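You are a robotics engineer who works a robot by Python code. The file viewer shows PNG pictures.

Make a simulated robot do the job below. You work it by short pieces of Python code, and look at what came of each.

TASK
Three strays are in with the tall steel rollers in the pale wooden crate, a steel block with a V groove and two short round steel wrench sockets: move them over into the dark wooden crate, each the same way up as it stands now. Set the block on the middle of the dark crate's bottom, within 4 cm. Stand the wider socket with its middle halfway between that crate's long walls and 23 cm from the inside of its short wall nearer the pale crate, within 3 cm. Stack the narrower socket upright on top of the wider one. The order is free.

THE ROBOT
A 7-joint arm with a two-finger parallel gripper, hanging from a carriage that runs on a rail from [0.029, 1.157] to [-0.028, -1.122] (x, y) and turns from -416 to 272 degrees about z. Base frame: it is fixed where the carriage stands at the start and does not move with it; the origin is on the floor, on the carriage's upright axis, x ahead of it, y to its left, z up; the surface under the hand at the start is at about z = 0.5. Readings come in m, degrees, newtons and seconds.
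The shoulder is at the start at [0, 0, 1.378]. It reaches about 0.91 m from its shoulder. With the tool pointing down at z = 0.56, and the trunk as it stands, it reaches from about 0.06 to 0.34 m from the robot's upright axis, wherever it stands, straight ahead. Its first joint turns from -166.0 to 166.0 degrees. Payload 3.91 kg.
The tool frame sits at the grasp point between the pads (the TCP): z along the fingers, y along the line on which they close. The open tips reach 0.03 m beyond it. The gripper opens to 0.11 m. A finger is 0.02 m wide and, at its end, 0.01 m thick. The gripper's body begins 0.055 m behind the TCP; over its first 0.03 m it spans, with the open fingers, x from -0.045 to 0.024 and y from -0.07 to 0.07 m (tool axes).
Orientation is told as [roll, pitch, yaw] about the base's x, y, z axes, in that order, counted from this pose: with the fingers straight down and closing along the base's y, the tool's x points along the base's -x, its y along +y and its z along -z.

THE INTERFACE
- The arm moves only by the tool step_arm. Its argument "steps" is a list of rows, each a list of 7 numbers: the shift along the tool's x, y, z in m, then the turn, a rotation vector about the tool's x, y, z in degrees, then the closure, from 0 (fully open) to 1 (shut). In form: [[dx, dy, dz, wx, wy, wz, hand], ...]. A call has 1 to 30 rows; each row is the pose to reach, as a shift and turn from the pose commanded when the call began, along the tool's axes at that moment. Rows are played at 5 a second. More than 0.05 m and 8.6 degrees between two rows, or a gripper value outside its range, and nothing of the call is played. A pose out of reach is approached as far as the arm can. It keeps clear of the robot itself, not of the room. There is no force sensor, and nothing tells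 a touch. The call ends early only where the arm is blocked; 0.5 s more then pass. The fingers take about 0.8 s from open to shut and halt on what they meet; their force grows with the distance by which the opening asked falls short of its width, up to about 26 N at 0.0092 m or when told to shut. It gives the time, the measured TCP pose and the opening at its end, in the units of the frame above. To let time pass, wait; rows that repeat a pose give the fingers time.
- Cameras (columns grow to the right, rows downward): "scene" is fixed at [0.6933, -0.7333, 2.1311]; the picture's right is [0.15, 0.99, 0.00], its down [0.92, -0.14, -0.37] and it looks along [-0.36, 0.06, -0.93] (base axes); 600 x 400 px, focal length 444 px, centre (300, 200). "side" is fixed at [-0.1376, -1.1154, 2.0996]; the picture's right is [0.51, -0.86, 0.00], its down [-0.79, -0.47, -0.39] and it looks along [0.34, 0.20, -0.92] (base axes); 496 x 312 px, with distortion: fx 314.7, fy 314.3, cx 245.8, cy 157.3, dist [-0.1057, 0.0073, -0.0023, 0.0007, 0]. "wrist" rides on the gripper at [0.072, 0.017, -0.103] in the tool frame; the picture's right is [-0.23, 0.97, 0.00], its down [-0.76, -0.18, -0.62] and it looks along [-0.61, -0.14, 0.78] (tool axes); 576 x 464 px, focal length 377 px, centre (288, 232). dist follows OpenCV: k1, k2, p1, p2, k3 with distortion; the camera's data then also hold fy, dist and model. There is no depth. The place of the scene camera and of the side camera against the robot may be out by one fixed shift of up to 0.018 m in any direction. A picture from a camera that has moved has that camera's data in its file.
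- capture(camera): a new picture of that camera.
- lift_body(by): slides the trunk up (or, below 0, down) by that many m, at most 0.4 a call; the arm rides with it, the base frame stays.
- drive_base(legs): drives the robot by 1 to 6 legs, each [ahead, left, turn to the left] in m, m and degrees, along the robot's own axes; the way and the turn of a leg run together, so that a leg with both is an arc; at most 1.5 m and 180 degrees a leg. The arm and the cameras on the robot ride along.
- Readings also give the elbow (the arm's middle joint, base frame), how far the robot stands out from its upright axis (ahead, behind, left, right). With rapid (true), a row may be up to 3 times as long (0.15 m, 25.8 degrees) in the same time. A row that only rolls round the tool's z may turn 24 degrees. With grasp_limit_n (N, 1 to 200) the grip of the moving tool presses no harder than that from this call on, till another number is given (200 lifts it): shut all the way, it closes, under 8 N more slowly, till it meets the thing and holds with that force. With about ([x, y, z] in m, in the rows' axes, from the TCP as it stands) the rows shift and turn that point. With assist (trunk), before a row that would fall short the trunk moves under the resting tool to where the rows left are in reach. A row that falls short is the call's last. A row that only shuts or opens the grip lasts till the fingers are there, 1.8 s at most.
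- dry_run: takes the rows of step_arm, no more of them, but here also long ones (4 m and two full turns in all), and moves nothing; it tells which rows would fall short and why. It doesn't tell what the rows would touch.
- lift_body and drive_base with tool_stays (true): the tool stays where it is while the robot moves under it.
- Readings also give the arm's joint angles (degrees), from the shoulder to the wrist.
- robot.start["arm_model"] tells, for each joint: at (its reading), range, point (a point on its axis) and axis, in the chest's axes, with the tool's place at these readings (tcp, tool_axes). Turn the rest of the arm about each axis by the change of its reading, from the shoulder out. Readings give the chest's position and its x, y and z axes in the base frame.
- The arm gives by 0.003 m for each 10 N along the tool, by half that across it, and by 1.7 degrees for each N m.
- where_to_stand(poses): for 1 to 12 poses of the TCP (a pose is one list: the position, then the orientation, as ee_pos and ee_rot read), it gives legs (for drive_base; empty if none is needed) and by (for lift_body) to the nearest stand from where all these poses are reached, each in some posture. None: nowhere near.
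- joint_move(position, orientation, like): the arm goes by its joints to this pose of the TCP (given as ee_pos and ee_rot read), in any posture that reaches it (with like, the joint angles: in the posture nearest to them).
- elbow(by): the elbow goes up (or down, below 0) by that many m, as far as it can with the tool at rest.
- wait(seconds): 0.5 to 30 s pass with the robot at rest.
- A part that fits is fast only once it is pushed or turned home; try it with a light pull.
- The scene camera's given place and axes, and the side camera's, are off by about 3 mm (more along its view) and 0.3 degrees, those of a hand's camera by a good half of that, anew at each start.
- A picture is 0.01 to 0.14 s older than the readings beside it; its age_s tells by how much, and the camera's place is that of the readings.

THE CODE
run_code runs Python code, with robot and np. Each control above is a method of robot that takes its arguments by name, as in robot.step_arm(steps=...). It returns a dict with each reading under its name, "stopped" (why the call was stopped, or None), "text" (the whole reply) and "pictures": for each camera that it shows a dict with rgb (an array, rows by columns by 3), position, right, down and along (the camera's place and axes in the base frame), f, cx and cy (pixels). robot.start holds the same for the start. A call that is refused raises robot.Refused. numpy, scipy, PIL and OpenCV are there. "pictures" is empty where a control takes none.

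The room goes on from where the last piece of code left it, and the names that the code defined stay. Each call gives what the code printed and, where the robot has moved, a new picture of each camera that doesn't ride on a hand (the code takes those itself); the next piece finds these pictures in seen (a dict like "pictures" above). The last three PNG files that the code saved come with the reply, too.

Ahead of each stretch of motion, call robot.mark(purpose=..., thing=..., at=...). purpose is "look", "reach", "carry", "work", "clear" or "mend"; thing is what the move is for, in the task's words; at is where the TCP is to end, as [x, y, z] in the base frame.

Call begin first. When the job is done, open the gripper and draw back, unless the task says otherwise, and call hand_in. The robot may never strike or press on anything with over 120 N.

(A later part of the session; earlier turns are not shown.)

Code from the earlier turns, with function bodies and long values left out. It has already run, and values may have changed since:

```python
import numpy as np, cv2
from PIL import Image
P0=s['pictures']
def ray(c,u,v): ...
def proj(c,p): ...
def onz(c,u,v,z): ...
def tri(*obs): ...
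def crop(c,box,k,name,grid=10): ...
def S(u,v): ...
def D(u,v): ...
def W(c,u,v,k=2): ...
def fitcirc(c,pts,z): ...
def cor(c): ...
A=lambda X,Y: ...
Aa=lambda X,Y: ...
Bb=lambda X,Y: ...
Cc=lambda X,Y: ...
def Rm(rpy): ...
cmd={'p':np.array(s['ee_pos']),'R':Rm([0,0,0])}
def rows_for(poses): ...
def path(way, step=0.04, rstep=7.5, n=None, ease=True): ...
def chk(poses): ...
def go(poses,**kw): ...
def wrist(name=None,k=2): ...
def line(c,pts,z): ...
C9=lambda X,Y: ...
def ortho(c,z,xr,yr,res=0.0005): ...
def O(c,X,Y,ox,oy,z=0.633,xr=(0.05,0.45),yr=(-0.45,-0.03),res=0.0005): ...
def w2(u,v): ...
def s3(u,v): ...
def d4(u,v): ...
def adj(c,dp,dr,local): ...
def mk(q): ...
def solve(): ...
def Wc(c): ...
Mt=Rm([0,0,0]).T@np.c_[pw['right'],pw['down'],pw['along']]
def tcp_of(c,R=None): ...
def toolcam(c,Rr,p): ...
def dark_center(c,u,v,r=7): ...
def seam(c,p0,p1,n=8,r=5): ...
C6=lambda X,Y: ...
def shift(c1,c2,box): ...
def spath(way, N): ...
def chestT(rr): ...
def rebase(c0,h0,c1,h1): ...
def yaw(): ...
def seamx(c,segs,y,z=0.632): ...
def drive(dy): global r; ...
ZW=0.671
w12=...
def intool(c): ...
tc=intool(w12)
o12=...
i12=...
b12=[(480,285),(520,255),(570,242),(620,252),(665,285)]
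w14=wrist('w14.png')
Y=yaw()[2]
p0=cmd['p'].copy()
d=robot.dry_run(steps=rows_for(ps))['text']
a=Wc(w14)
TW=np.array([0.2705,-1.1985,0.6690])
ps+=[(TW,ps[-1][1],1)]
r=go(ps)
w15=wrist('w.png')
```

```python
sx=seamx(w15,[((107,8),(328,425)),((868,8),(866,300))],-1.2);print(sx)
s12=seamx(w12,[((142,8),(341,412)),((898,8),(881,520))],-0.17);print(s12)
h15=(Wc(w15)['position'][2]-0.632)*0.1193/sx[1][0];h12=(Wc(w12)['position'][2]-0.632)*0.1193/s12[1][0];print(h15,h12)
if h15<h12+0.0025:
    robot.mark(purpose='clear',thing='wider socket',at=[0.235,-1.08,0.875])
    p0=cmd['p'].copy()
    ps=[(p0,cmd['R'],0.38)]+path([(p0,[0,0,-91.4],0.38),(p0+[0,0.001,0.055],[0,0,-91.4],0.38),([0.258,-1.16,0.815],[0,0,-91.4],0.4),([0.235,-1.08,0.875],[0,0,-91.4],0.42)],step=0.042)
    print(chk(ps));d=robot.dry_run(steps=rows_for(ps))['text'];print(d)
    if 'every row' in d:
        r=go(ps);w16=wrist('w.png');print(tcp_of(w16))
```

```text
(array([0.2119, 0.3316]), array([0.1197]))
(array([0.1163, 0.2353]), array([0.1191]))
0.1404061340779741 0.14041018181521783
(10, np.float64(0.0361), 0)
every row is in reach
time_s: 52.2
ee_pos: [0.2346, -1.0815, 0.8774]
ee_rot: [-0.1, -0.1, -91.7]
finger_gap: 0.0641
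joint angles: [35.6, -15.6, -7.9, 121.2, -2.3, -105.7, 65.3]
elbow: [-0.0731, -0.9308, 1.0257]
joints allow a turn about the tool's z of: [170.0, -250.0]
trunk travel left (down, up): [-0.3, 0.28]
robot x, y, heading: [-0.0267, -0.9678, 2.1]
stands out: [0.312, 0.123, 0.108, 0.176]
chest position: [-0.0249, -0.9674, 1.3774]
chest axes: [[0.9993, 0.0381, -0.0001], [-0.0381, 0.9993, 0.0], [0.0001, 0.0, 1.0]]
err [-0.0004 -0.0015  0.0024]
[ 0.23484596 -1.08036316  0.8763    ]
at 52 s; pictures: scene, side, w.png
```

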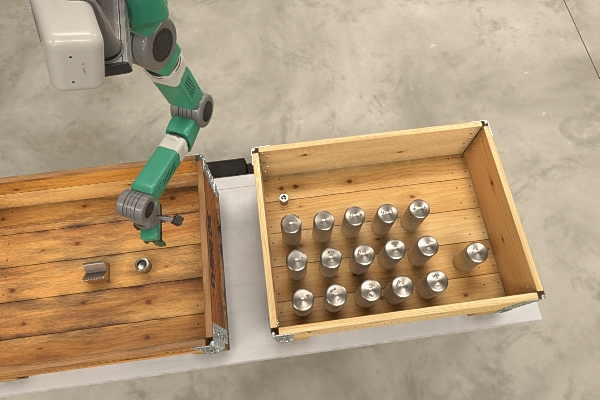

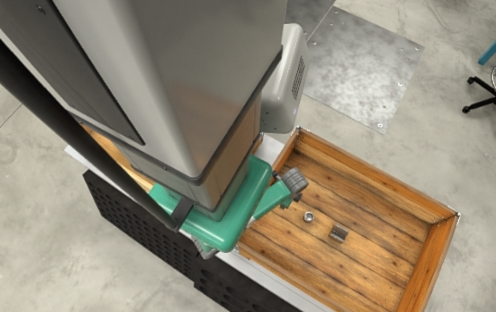

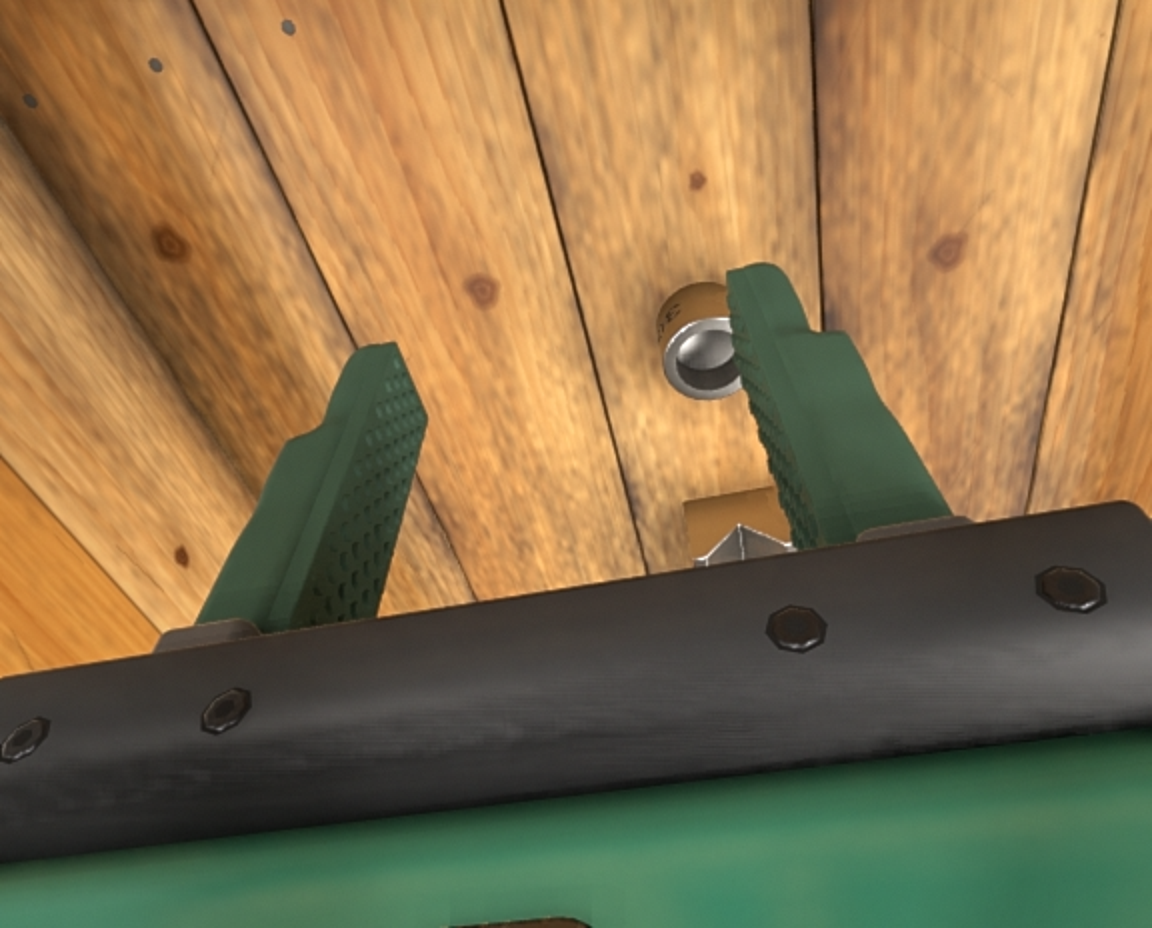

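```python
a=Wc(w16)
print(fitcirc(a,[w2(*p) for p in [(663,358),(673,333),(700,318),(725,317),(675,387),(708,399),(735,393)]],0.669))
robot.mark(purpose='reach',thing='narrower socket',at=[0.1075,-0.699,0.671])
p0=cmd['p'].copy()
ps=path([(p0,[0,0,-91.4],0.42),([0.215,-0.98,0.888],[0,0,-91.4],0.42),([0.165,-0.81,0.892],[0,0,-91.4],0.42),([0.122,-0.718,0.877],[0,0,-91.4],0.42),([0.109,-0.698,0.835],[0,0,-91.4],0.42),([0.1075,-0.697,0.785],[0,0,-91.4],0.42)],step=0.04)
print(chk(ps),[p.round(3).tolist() for p,_,_ in ps]);d=robot.dry_run(steps=rows_for(ps))['text'];print(d)
if 'every row' in d:
    r=go(ps);w17=wrist('w.png');print(tcp_of(w17))
```

```text
(array([ 0.2703, -1.2017,  0.0229]), np.float64(0.0008))
(15, np.float64(0.0393), 0) [[0.232, -1.063, 0.878], [0.225, -1.028, 0.883], [0.218, -0.993, 0.887], [0.21, -0.959, 0.889], [0.201, -0.924, 0.89], [0.191, -0.89, 0.891], [0.181, -0.855, 0.892], [0.169, -0.822, 0.892], [0.156, -0.788, 0.891], [0.14, -0.752, 0.887], [0.125, -0.723, 0.879], [0.113, -0.704, 0.857], [0.108, -0.698, 0.821], [0.108, -0.697, 0.796], [0.108, -0.697, 0.785]]
every row is in reach
time_s: 55.7
ee_pos: [0.1109, -0.6992, 0.7873]
ee_rot: [-0.1, -0.1, -91.7]
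finger_gap: 0.0641
joint angles: [23.2, -33.0, -52.0, 104.4, -25.7, -83.5, 121.0]
elbow: [-0.1777, -0.8771, 1.0649]
joints allow a turn about the tool's z of: [90.0, -320.0]
trunk travel left (down, up): [-0.3, 0.28]
robot x, y, heading: [-0.0267, -0.9678, 2.1]
stands out: [0.305, 0.225, 0.363, 0.099]
chest position: [-0.0248, -0.9674, 1.3774]
chest axes: [[0.9993, 0.0381, -0.0001], [-0.0381, 0.9993, 0.0], [0.0001, 0.0, 1.0]]
err [ 0.0034 -0.0022  0.0023]
[ 0.10944596 -0.69676316  0.7873    ]
at 56 s; pictures: scene, side, w.png
```

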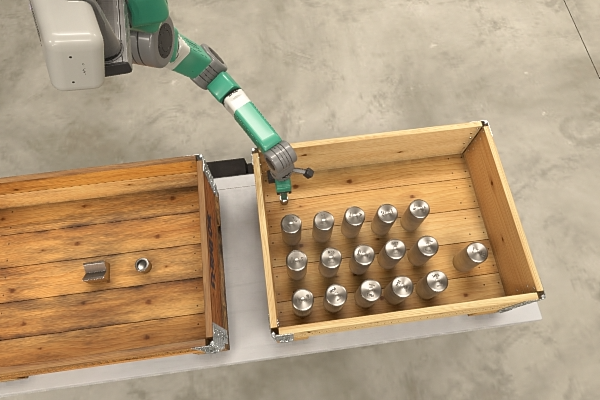

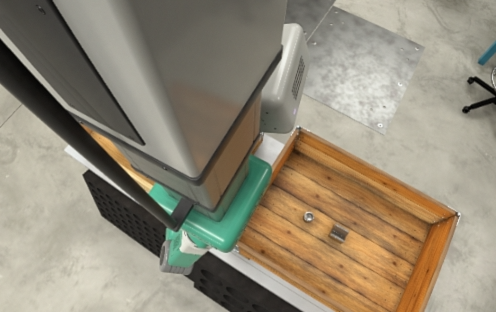

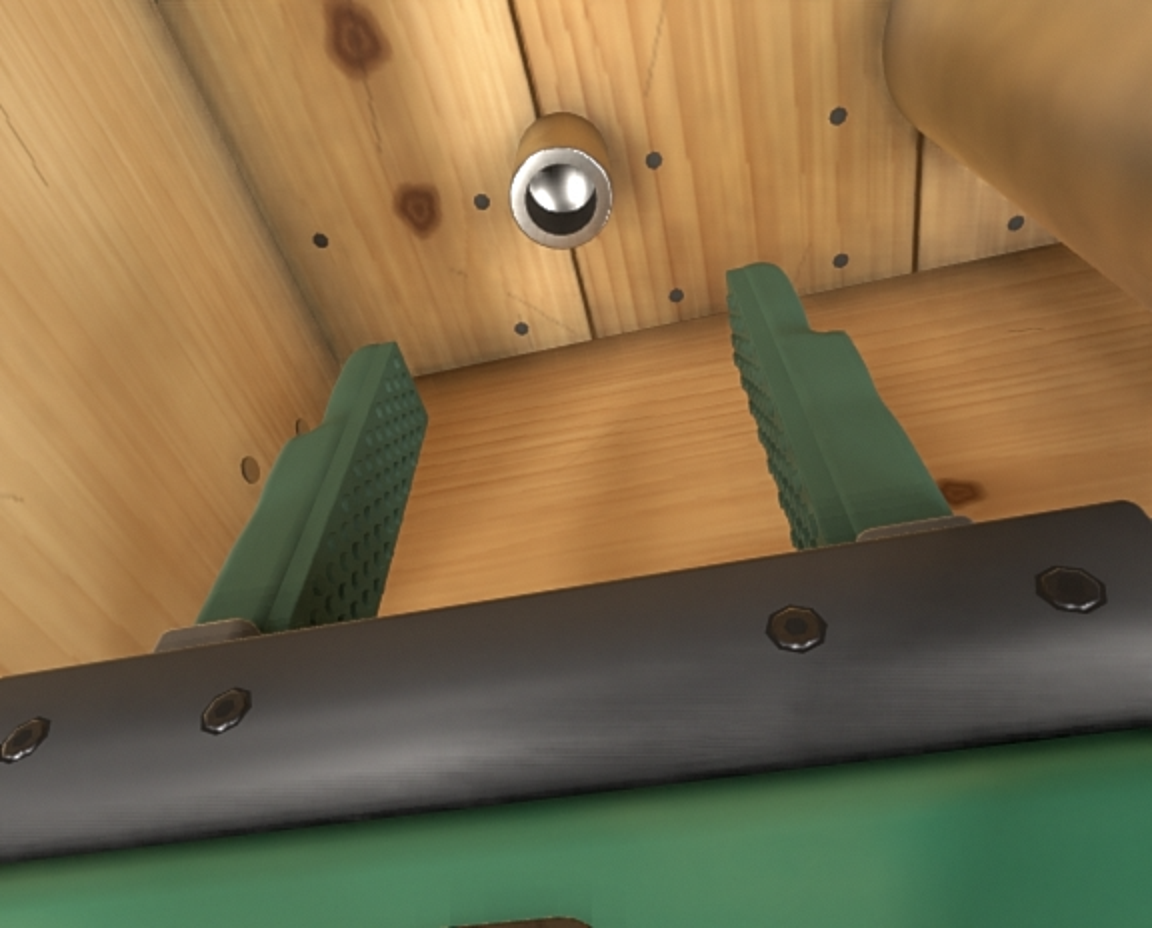

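```python
a=Wc(w17)
print('wall foot',[onz(a,*w2(*p),0.632).round(4) for p in [(420,376),(594,340),(720,313),(914,273),(1055,242)]])
print('long wall foot',[onz(a,*w2(*p),0.632).round(4) for p in [(175,10),(335,360)]])
o17=[(509,198),(524,160),(561,147),(598,162),(613,198),(598,235),(562,250),(524,235)]
i17=[(526,198),(537,172),(561,163),(587,174),(597,199),(587,225),(562,235),(536,225)]
b17=[(522,134),(538,118),(560,112),(585,118),(603,137)]
for z in (0.664,0.667,0.670,0.673): print(z,fitcirc(a,[w2(*p) for p in o17],z),fitcirc(a,[w2(*p) for p in i17],z))
print(fitcirc(a,[w2(*p) for p in b17],0.632))
crop(w17,(240,45,325,135),11,'a.png')
crop(seen['scene'],(245,130,325,230),10,'b.png')
```

```text
wall foot [array([ 0.0274, -0.7637,  0.632 ]), array([ 0.0989, -0.7656,  0.632 ]), array([ 0.1477, -0.7665,  0.632 ]), array([ 0.2182, -0.7685,  0.632 ]), array([ 0.2663, -0.7691,  0.632 ])]
long wall foot [array([ 0.0057, -0.6266,  0.632 ]), array([-0.0023, -0.7482,  0.632 ])]
0.664 (array([ 0.1046, -0.6995,  0.0156]), np.float64(0.0002)) (array([ 0.1048, -0.6995,  0.0108]), np.float64(0.0002))
0.667 (array([ 0.1049, -0.6985,  0.0154]), np.float64(0.0002)) (array([ 0.1051, -0.6985,  0.0107]), np.float64(0.0002))
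0.67 (array([ 0.1053, -0.6975,  0.0152]), np.float64(0.0002)) (array([ 0.1055, -0.6975,  0.0105]), np.float64(0.0002))
0.673 (array([ 0.1056, -0.6965,  0.015 ]), np.float64(0.0002)) (array([ 0.1058, -0.6965,  0.0104]), np.float64(0.0002))
(array([ 0.1048, -0.6981,  0.0157]), np.float64(0.0001))
at 56 s; pictures: a.png, b.png
```

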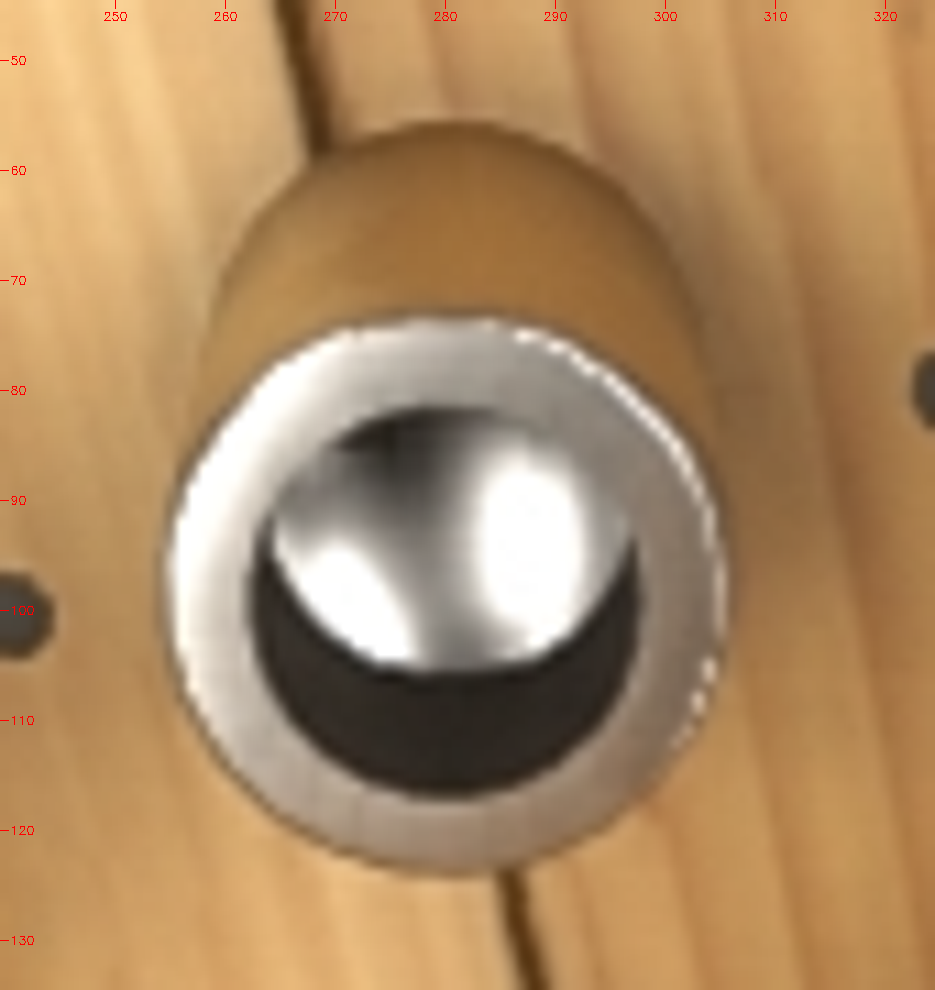

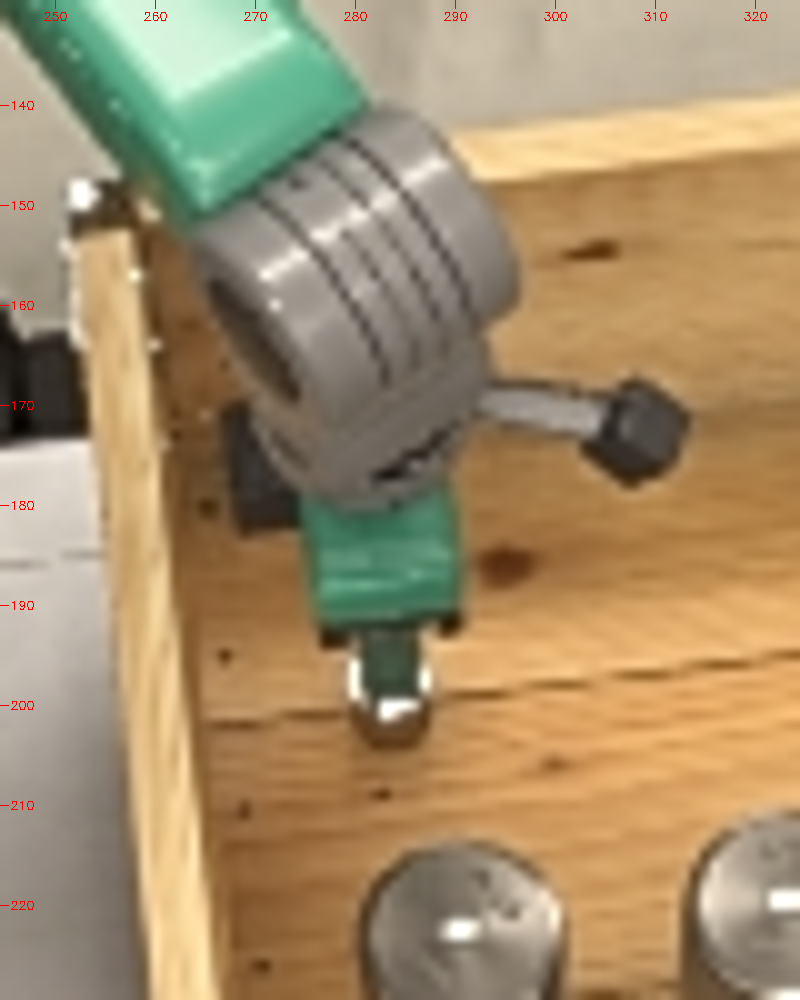

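```python
t17=tcp_of(w17);p0=cmd['p'].copy()
Np=p0+(np.array([0.1052,-0.6980,0.6755])-t17)+[0.0005,0,0];print(Np)
ps=path([(p0,[0,0,-91.4],0.42),(Np+[0,0,0.06],[0,0,-91.4],0.45),(Np,[0,0,-91.4],0.48)],step=0.03)
ps+=[(ps[-1][0],ps[-1][1],1.0)]*2
print(chk(ps));d=robot.dry_run(steps=rows_for(ps))['text'];print(d)
if 'every row' in d:
    r=go(ps);w18=wrist('w.png');print(tcp_of(w18))
```

```text
[ 0.10375404 -0.69823684  0.6732    ]
(8, np.float64(0.0249), 0)
every row is in reach
time_s: 58.0
ee_pos: [0.1064, -0.6989, 0.6756]
ee_rot: [-0.1, 0.2, -91.7]
finger_gap: 0.0295
joint angles: [28.0, -26.5, -53.2, 81.5, -22.7, -66.7, 125.4]
elbow: [-0.1359, -0.8769, 1.0498]
joints allow a turn about the tool's z of: [110.0, -320.0]
trunk travel left (down, up): [-0.3, 0.28]
robot x, y, heading: [-0.0267, -0.9678, 2.1]
stands out: [0.305, 0.19, 0.362, 0.099]
chest position: [-0.0247, -0.9674, 1.3773]
chest axes: [[0.9993, 0.0381, 0.0001], [-0.0381, 0.9993, 0.0], [-0.0001, 0.0, 1.0]]
err [ 0.0026 -0.0007  0.0024]
[ 0.10694596 -0.69856316  0.6755    ]
at 58 s; pictures: scene, side, w.png
```

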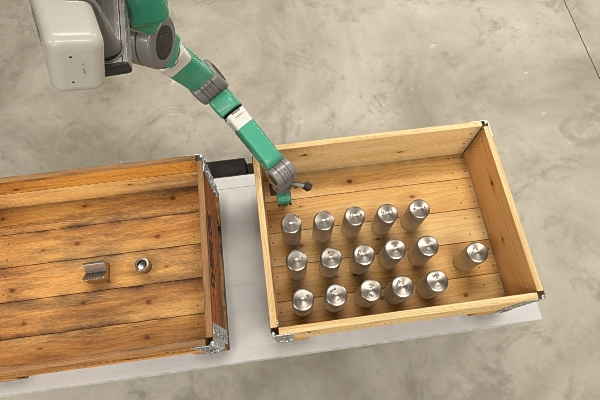

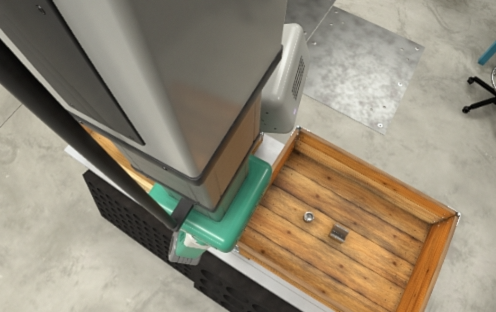

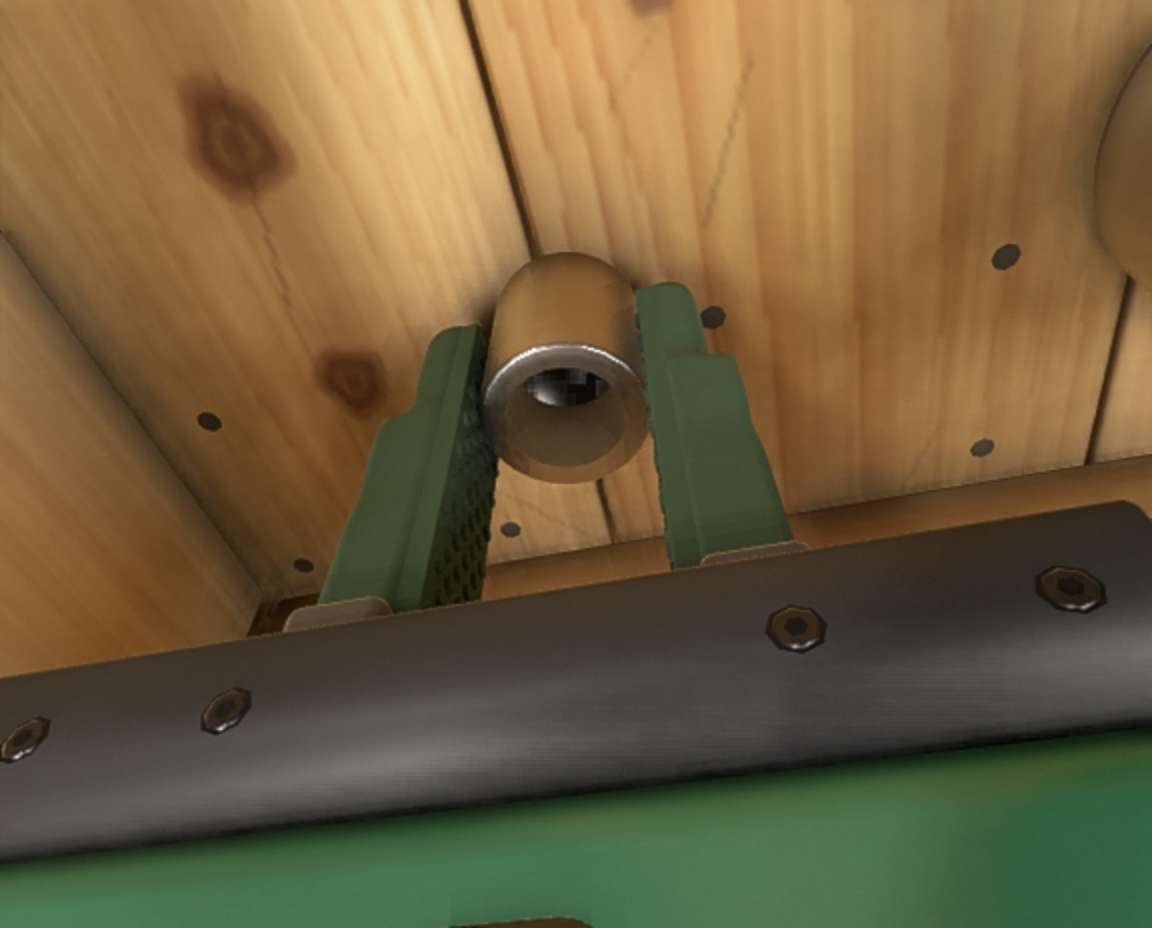

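```python
o18=[(483,412),(500,368),(535,347),(570,343),(610,353),(640,383),(650,415),(635,455),(600,478),(565,483),(525,474),(495,448)]
b18=[(503,290),(530,261),(568,251),(605,261),(632,286)]
for z in (0.004,0.006,0.008): print(z,fitcirc(tc,[w2(*p) for p in o18],z))
for z in (0.0415,0.0435): print(z,fitcirc(tc,[w2(*p) for p in b18],z))
robot.mark(purpose='carry',thing='narrower socket',at=[0.2705,-1.202,0.712])
p0=cmd['p'].copy();E=[0,0,-91.4]
ps=spath([(p0,E,1),(p0+[0.001,0.001,0.12],E,1),([0.113,-0.705,0.868],E,1),([0.14,-0.765,0.900],E,1),([0.205,-0.96,0.902],E,1),([0.236,-1.06,0.887],E,1),([0.262,-1.17,0.82],E,1),([0.2703,-1.200,0.775],E,1),([0.2705,-1.202,0.742],E,1)],27)
print(chk(ps),[p.round(3).tolist() for p,_,_ in ps]);d=robot.dry_run(steps=rows_for(ps))['text'];print(d)
if 'every row' in d and chk(ps)[1]<0.048:
    r=go(ps);w19=wrist('w.png');print(tcp_of(w19))
```

```text
0.004 (array([0.001 , 0.0004, 0.0146]), np.float64(0.0003))
0.006 (array([-0.0003,  0.0001,  0.0148]), np.float64(0.0003))
0.008 (array([-0.0017, -0.0003,  0.0151]), np.float64(0.0003))
0.0415 (array([0.0002, 0.0003, 0.0151]), np.float64(0.0001))
0.0435 (array([-0.0008,  0.    ,  0.0153]), np.float64(0.0001))
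(27, np.float64(0.0449), 0) [[0.104, -0.698, 0.676], [0.104, -0.698, 0.686], [0.104, -0.698, 0.701], [0.104, -0.697, 0.722], [0.104, -0.697, 0.749], [0.105, -0.697, 0.78], [0.106, -0.698, 0.818], [0.111, -0.703, 0.859], [0.121, -0.72, 0.884], [0.137, -0.759, 0.899], [0.151, -0.794, 0.901], [0.164, -0.831, 0.901], [0.176, -0.869, 0.902], [0.188, -0.907, 0.902], [0.2, -0.945, 0.902], [0.212, -0.983, 0.901], [0.224, -1.021, 0.896], [0.235, -1.057, 0.888], [0.244, -1.093, 0.875], [0.252, -1.128, 0.855], [0.259, -1.157, 0.832], [0.264, -1.179, 0.811], [0.269, -1.195, 0.789], [0.27, -1.201, 0.77], [0.27, -1.202, 0.755], [0.27, -1.202, 0.745], [0.271, -1.202, 0.742]]
every row is in reach
time_s: 63.8
ee_pos: [0.2704, -1.2018, 0.7434]
ee_rot: [0.1, 0.0, -91.7]
finger_gap: 0.0295
joint angles: [39.4, 0.1, 1.4, 83.8, 0.0, -83.7, 53.1]
elbow: [0.0045, -0.9918, 1.0203]
joints allow a turn about the tool's z of: [110.0, -220.0]
trunk travel left (down, up): [-0.3, 0.28]
robot x, y, heading: [-0.0267, -0.9678, 2.1]
stands out: [0.343, 0.1, 0.1, 0.3]
chest position: [-0.0247, -0.9674, 1.3777]
chest axes: [[0.9993, 0.0381, 0.0001], [-0.0381, 0.9993, 0.0], [-0.0001, 0.0, 1.0]]
err [-0.0001  0.0002  0.0014]
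[ 0.27104596 -1.20156316  0.7417    ]
at 64 s; pictures: scene, side, w.png
```

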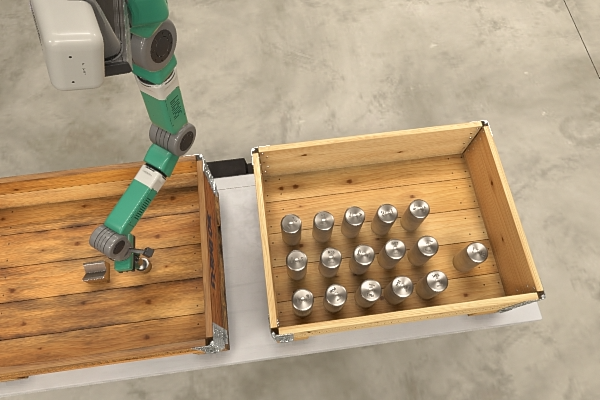

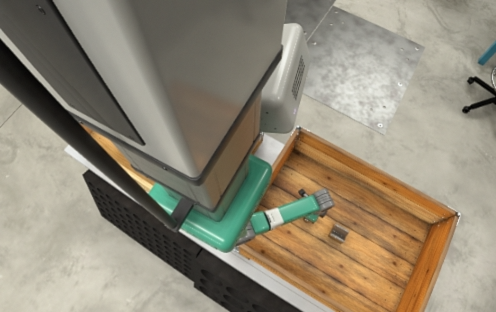

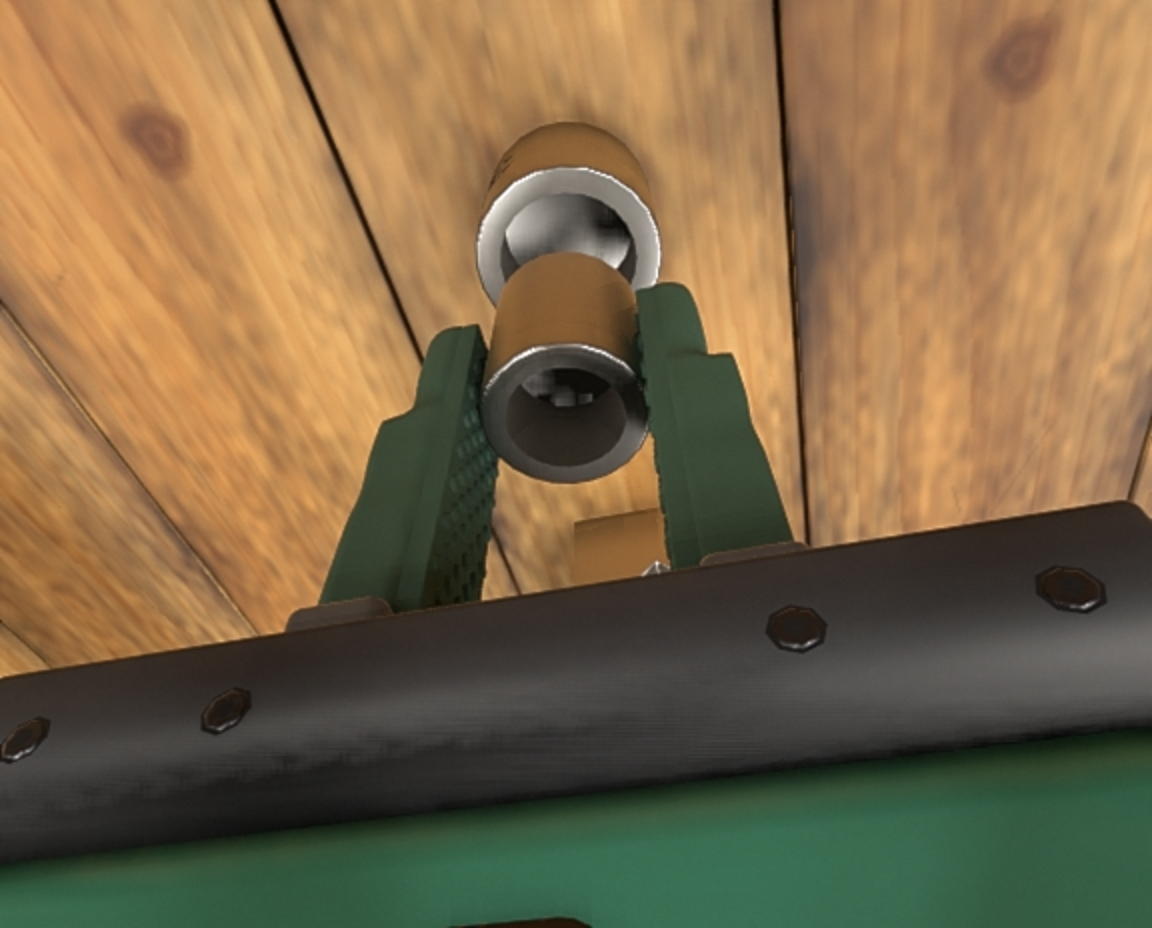

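```python
def edgefit(c,cam,cen,rad,z,angs,sign=None,win=0.0018):
    g=cv2.GaussianBlur(c['rgb'].astype(np.float32),(0,0),0.5);P=[]
    for an in np.radians(angs):
        rs=np.linspace(rad-win,rad+win,73);X=np.c_[cen[0]+rs*np.cos(an),cen[1]+rs*np.sin(an),np.full(73,z)]
        uv=proj(cam,X).astype(np.float32);pr=cv2.remap(g,uv[None,:,0],uv[None,:,1],cv2.INTER_CUBIC)[0]
        gr=np.linalg.norm(np.gradient(cv2.GaussianBlur(pr,(1,0),sigmaX=0.1,sigmaY=3),axis=0),axis=1);P.append(tuple(uv[gr.argmax()]))
    return P
o19=[(476,250),(484,217),(510,186),(545,169),(575,166),(610,177),(642,203),(659,238),(660,262),(482,283)]
i19=[(501,250),(508,223),(535,200),(570,193),(600,201),(626,223),(637,255),(503,272)]
b19=[(505,155),(535,129),(570,122),(605,131),(635,158)]
for z in (0.071,0.073,0.075): print(z,fitcirc(tc,[w2(*p) for p in o19],z),fitcirc(tc,[w2(*p) for p in i19],z))
for z in (0.108,0.110): print(z,fitcirc(tc,[w2(*p) for p in b19],z))
sx=seamx(w19,[((277,8),(417,350)),((777,8),(806,530))],-1.2);print(sx,(Wc(w19)['position'][2]-0.632)*0.1195/sx[1][0])
aa=crop(w19,(220,50,350,250),6,'a.png')
```

```text
0.071 (array([0.0007, 0.0001, 0.0222]), np.float64(0.0002)) (array([0.0007, 0.0001, 0.0165]), np.float64(0.0004))
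0.073 (array([-0.0001, -0.0002,  0.0225]), np.float64(0.0002)) (array([-0.0001, -0.0001,  0.0167]), np.float64(0.0004))
0.075 (array([-0.0009, -0.0004,  0.0228]), np.float64(0.0002)) (array([-0.001 , -0.0003,  0.0169]), np.float64(0.0004))
0.108 (array([0.0012, 0.0001, 0.0219]), np.float64(0.0001))
0.11 (array([ 0.0005, -0.0001,  0.0221]), np.float64(0.0001))
(array([0.2124, 0.3311]), array([0.1187])) 0.21400619320145145
at 64 s; pictures: a.png
```

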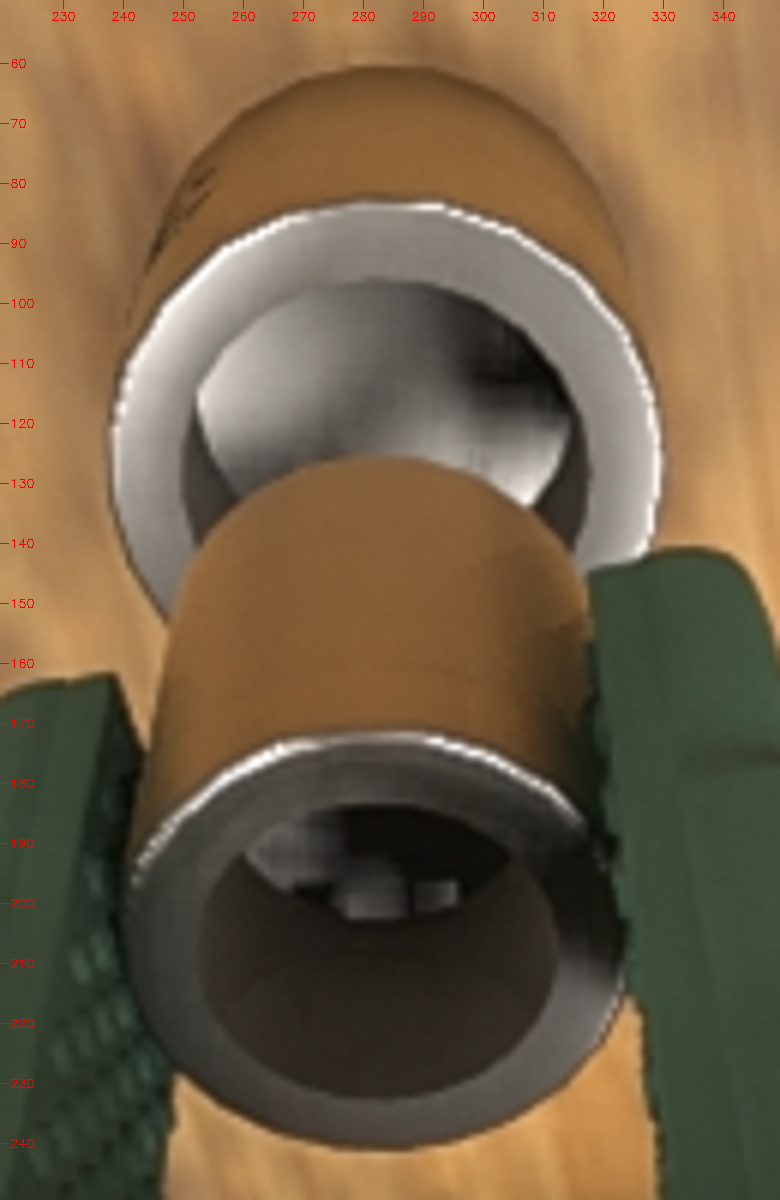

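```python
p0=cmd['p'].copy();Rr=cmd['R']
ps=[(p0-[0,0,dz],Rr,1) for dz in (0.007,0.016,0.024,0.029,0.032,0.034)]
r=go(ps);w20=wrist('w.png');print(tcp_of(w20))
crop(w20,(210,70,360,250),6,'a.png')
```

```text
time_s: 65.2
ee_pos: [0.272, -1.2026, 0.7135]
ee_rot: [-0.1, 0.1, -91.7]
finger_gap: 0.0295
joint angles: [39.2, 1.8, 1.6, 76.8, 0.0, -78.7, 53.1]
elbow: [0.0102, -0.9959, 1.025]
joints allow a turn about the tool's z of: [120.0, -220.0]
trunk travel left (down, up): [-0.3, 0.28]
robot x, y, heading: [-0.0267, -0.9677, 2.1]
stands out: [0.344, 0.1, 0.1, 0.302]
chest position: [-0.0249, -0.9672, 1.378]
chest axes: [[0.9993, 0.0381, -0.0002], [-0.0381, 0.9993, 0.0001], [0.0002, -0.0001, 1.0]]
err [ 0.0015 -0.0006  0.0055]
[ 0.27094596 -1.20196316  0.7139    ]
at 65 s; pictures: scene, side, w.png, a.png
```

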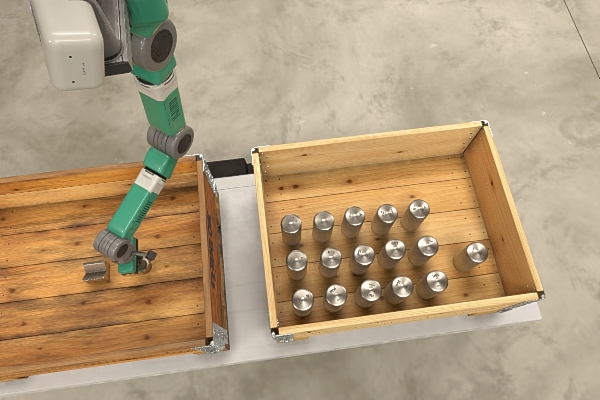

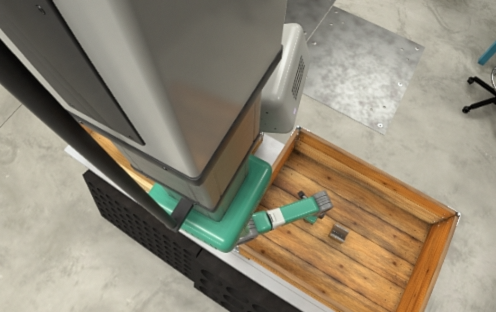

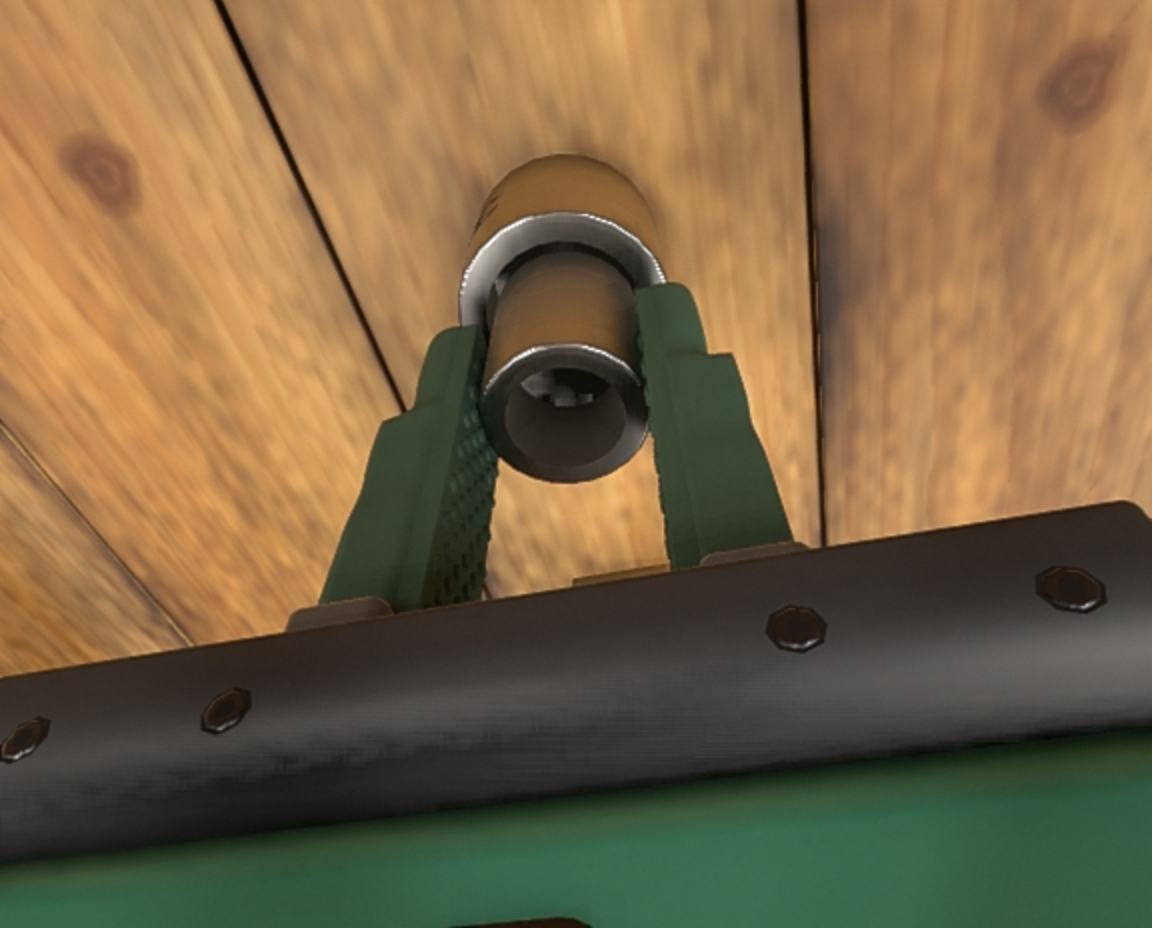

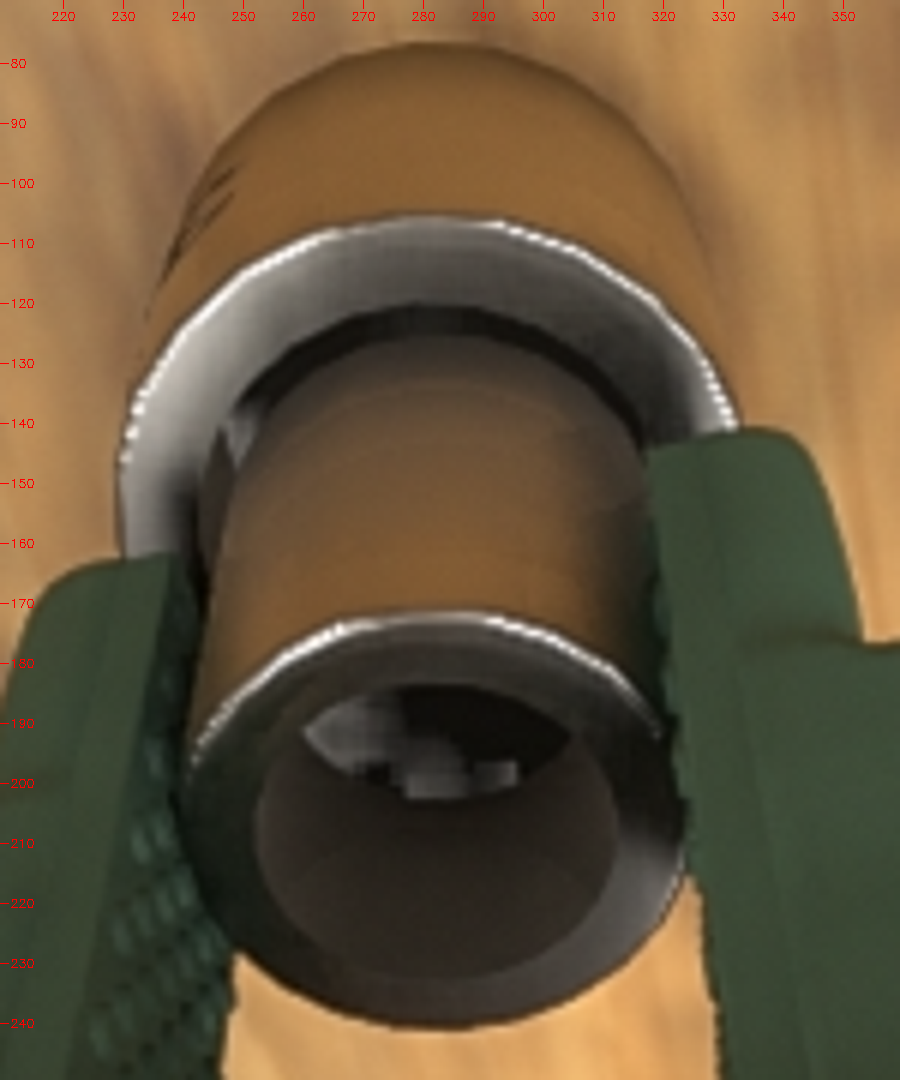

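```python
robot.mark(purpose='clear',thing='narrower socket',at=[0.262,-1.165,0.885])
p0=cmd['p']+[0,0,0.004];E=[0,0,-91.4]
ps=[(p0,cmd['R'],1),(p0,cmd['R'],0.4)]+path([(p0,E,0.4),(p0+[0,0,0.055],E,0.3),([0.267,-1.188,0.84],E,0.08),([0.262,-1.165,0.885],E,0.0)],step=0.036)
print(chk(ps));d=robot.dry_run(steps=rows_for(ps))['text'];print(d)
if 'every row' in d:
    r=go(ps);w21=wrist('w.png');print(tcp_of(w21))
```

```text
(10, np.float64(0.028), 0)
every row is in reach
time_s: 67.8
ee_pos: [0.2608, -1.1648, 0.8832]
ee_rot: [0.3, 0.1, -91.6]
finger_gap: 0.1095
joint angles: [36.5, -4.8, 0.5, 112.6, 0.3, -107.6, 57.0]
elbow: [-0.0185, -0.9688, 1.0195]
joints allow a turn about the tool's z of: [110.0, -230.0]
trunk travel left (down, up): [-0.3, 0.28]
robot x, y, heading: [-0.0267, -0.9678, 2.1]
stands out: [0.348, 0.099, 0.099, 0.263]
chest position: [-0.0248, -0.9674, 1.3777]
chest axes: [[0.9993, 0.0381, 0.0], [-0.0381, 0.9993, 0.0], [0.0, 0.0, 1.0]]
err [-0.0012  0.0002 -0.0018]
[ 0.26004596 -1.16376316  0.8841    ]
at 68 s; pictures: scene, side, w.png
```

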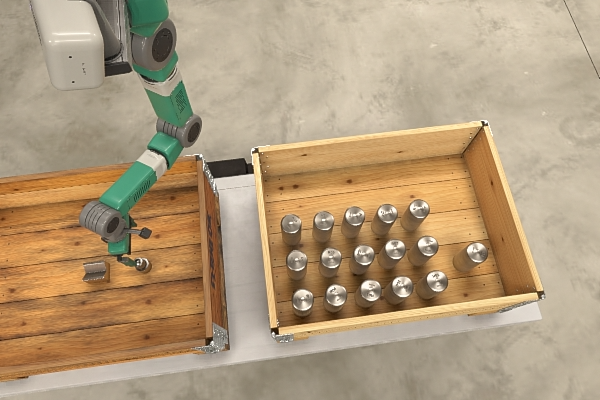

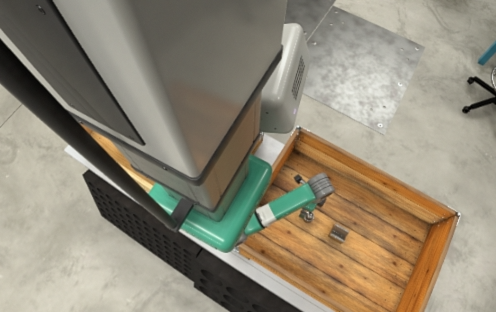

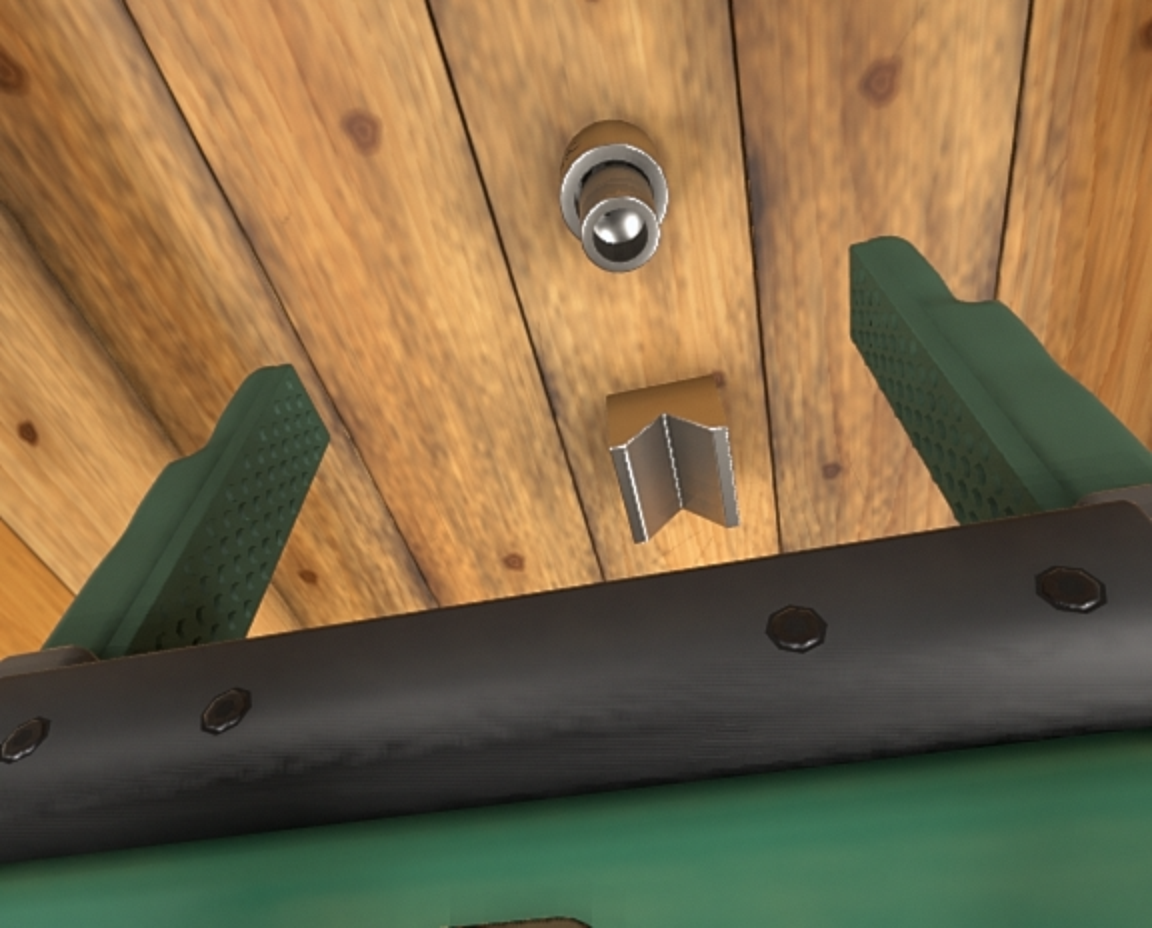

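```python
a=Wc(w21)
fw=fitcirc(a,[w2(*p) for p in [(560,192),(575,158),(612,143),(650,156),(668,192),(664,218),(568,225)]],0.669)
fn=fitcirc(a,[w2(*p) for p in [(581,235),(592,207),(619,196),(648,207),(659,235),(648,261),(620,272),(592,261)]],0.706)
blk=np.array([onz(a,*w2(*p),0.6816)[:2] for p in [(610,449),(728,426),(739,525),(636,543)]]).mean(0)
c1,c2,c3=np.array([-0.0048,-0.9650]),np.array([0.5567,-0.9797]),np.array([0.5428,-1.7465])
ex=(c2-c1)/np.linalg.norm(c2-c1);ey=np.array([ex[1],-ex[0]]);mid=(c1+c2)/2
print('wide',fw,'narrow',fn)
print('wide: off centre line',(fw[0][:2]-mid)@ex,'from wall',(fw[0][:2]-mid)@ey)
print('block',blk,'off middle',blk-(c1+c3)/2)
im=[crop(c,(240,110,560,350),3,'a.png',0) for c in (P0['scene'],seen['scene'])]
Image.fromarray(np.hstack(im)).save('a.png')
crop(w21,(260,45,390,285),4,'b.png',0)
```

```text
wide (array([ 0.2685, -1.2001,  0.0227]), np.float64(0.0006)) narrow (array([ 0.269 , -1.2015,  0.015 ]), np.float64(0.0003))
wide: off centre line -0.0014870238874028021 from wall 0.22786696504749923
block [ 0.26749853 -1.35327922] off middle [-0.00150147  0.00247078]
at 68 s; pictures: a.png, b.png
```

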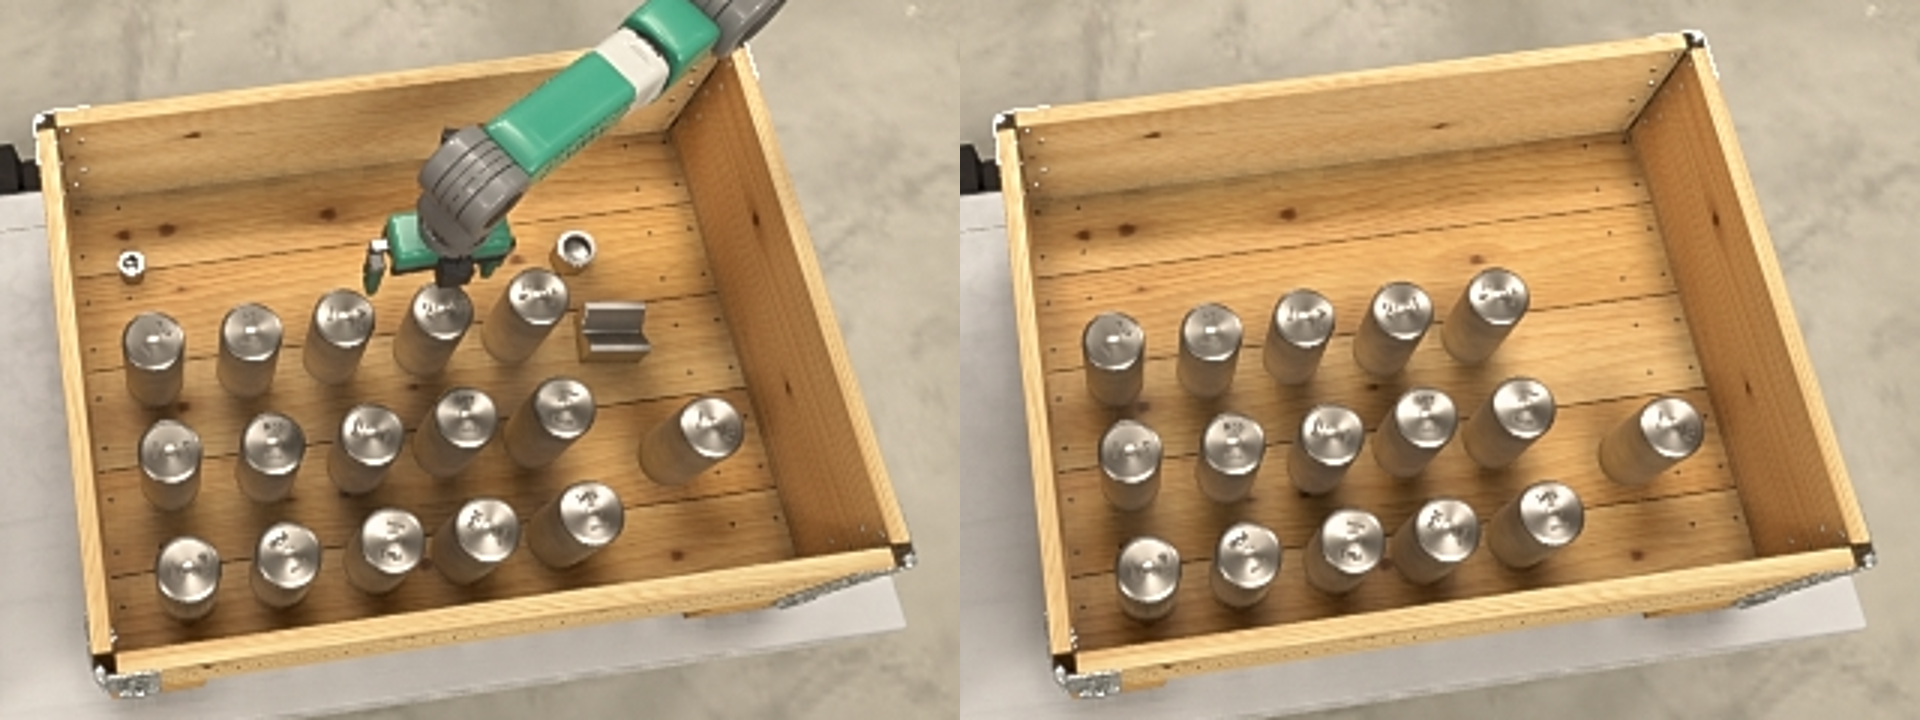

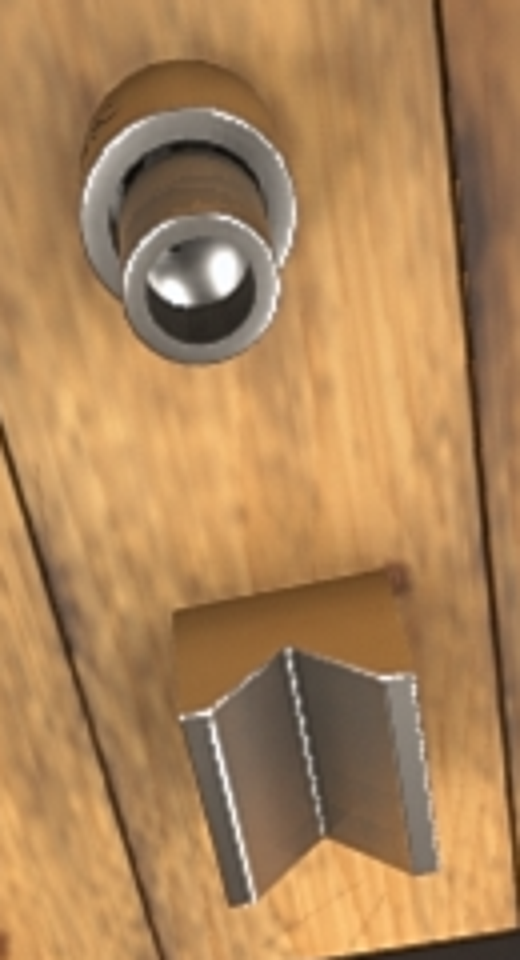

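Request:
hand_in()

```text
Handed in.
```

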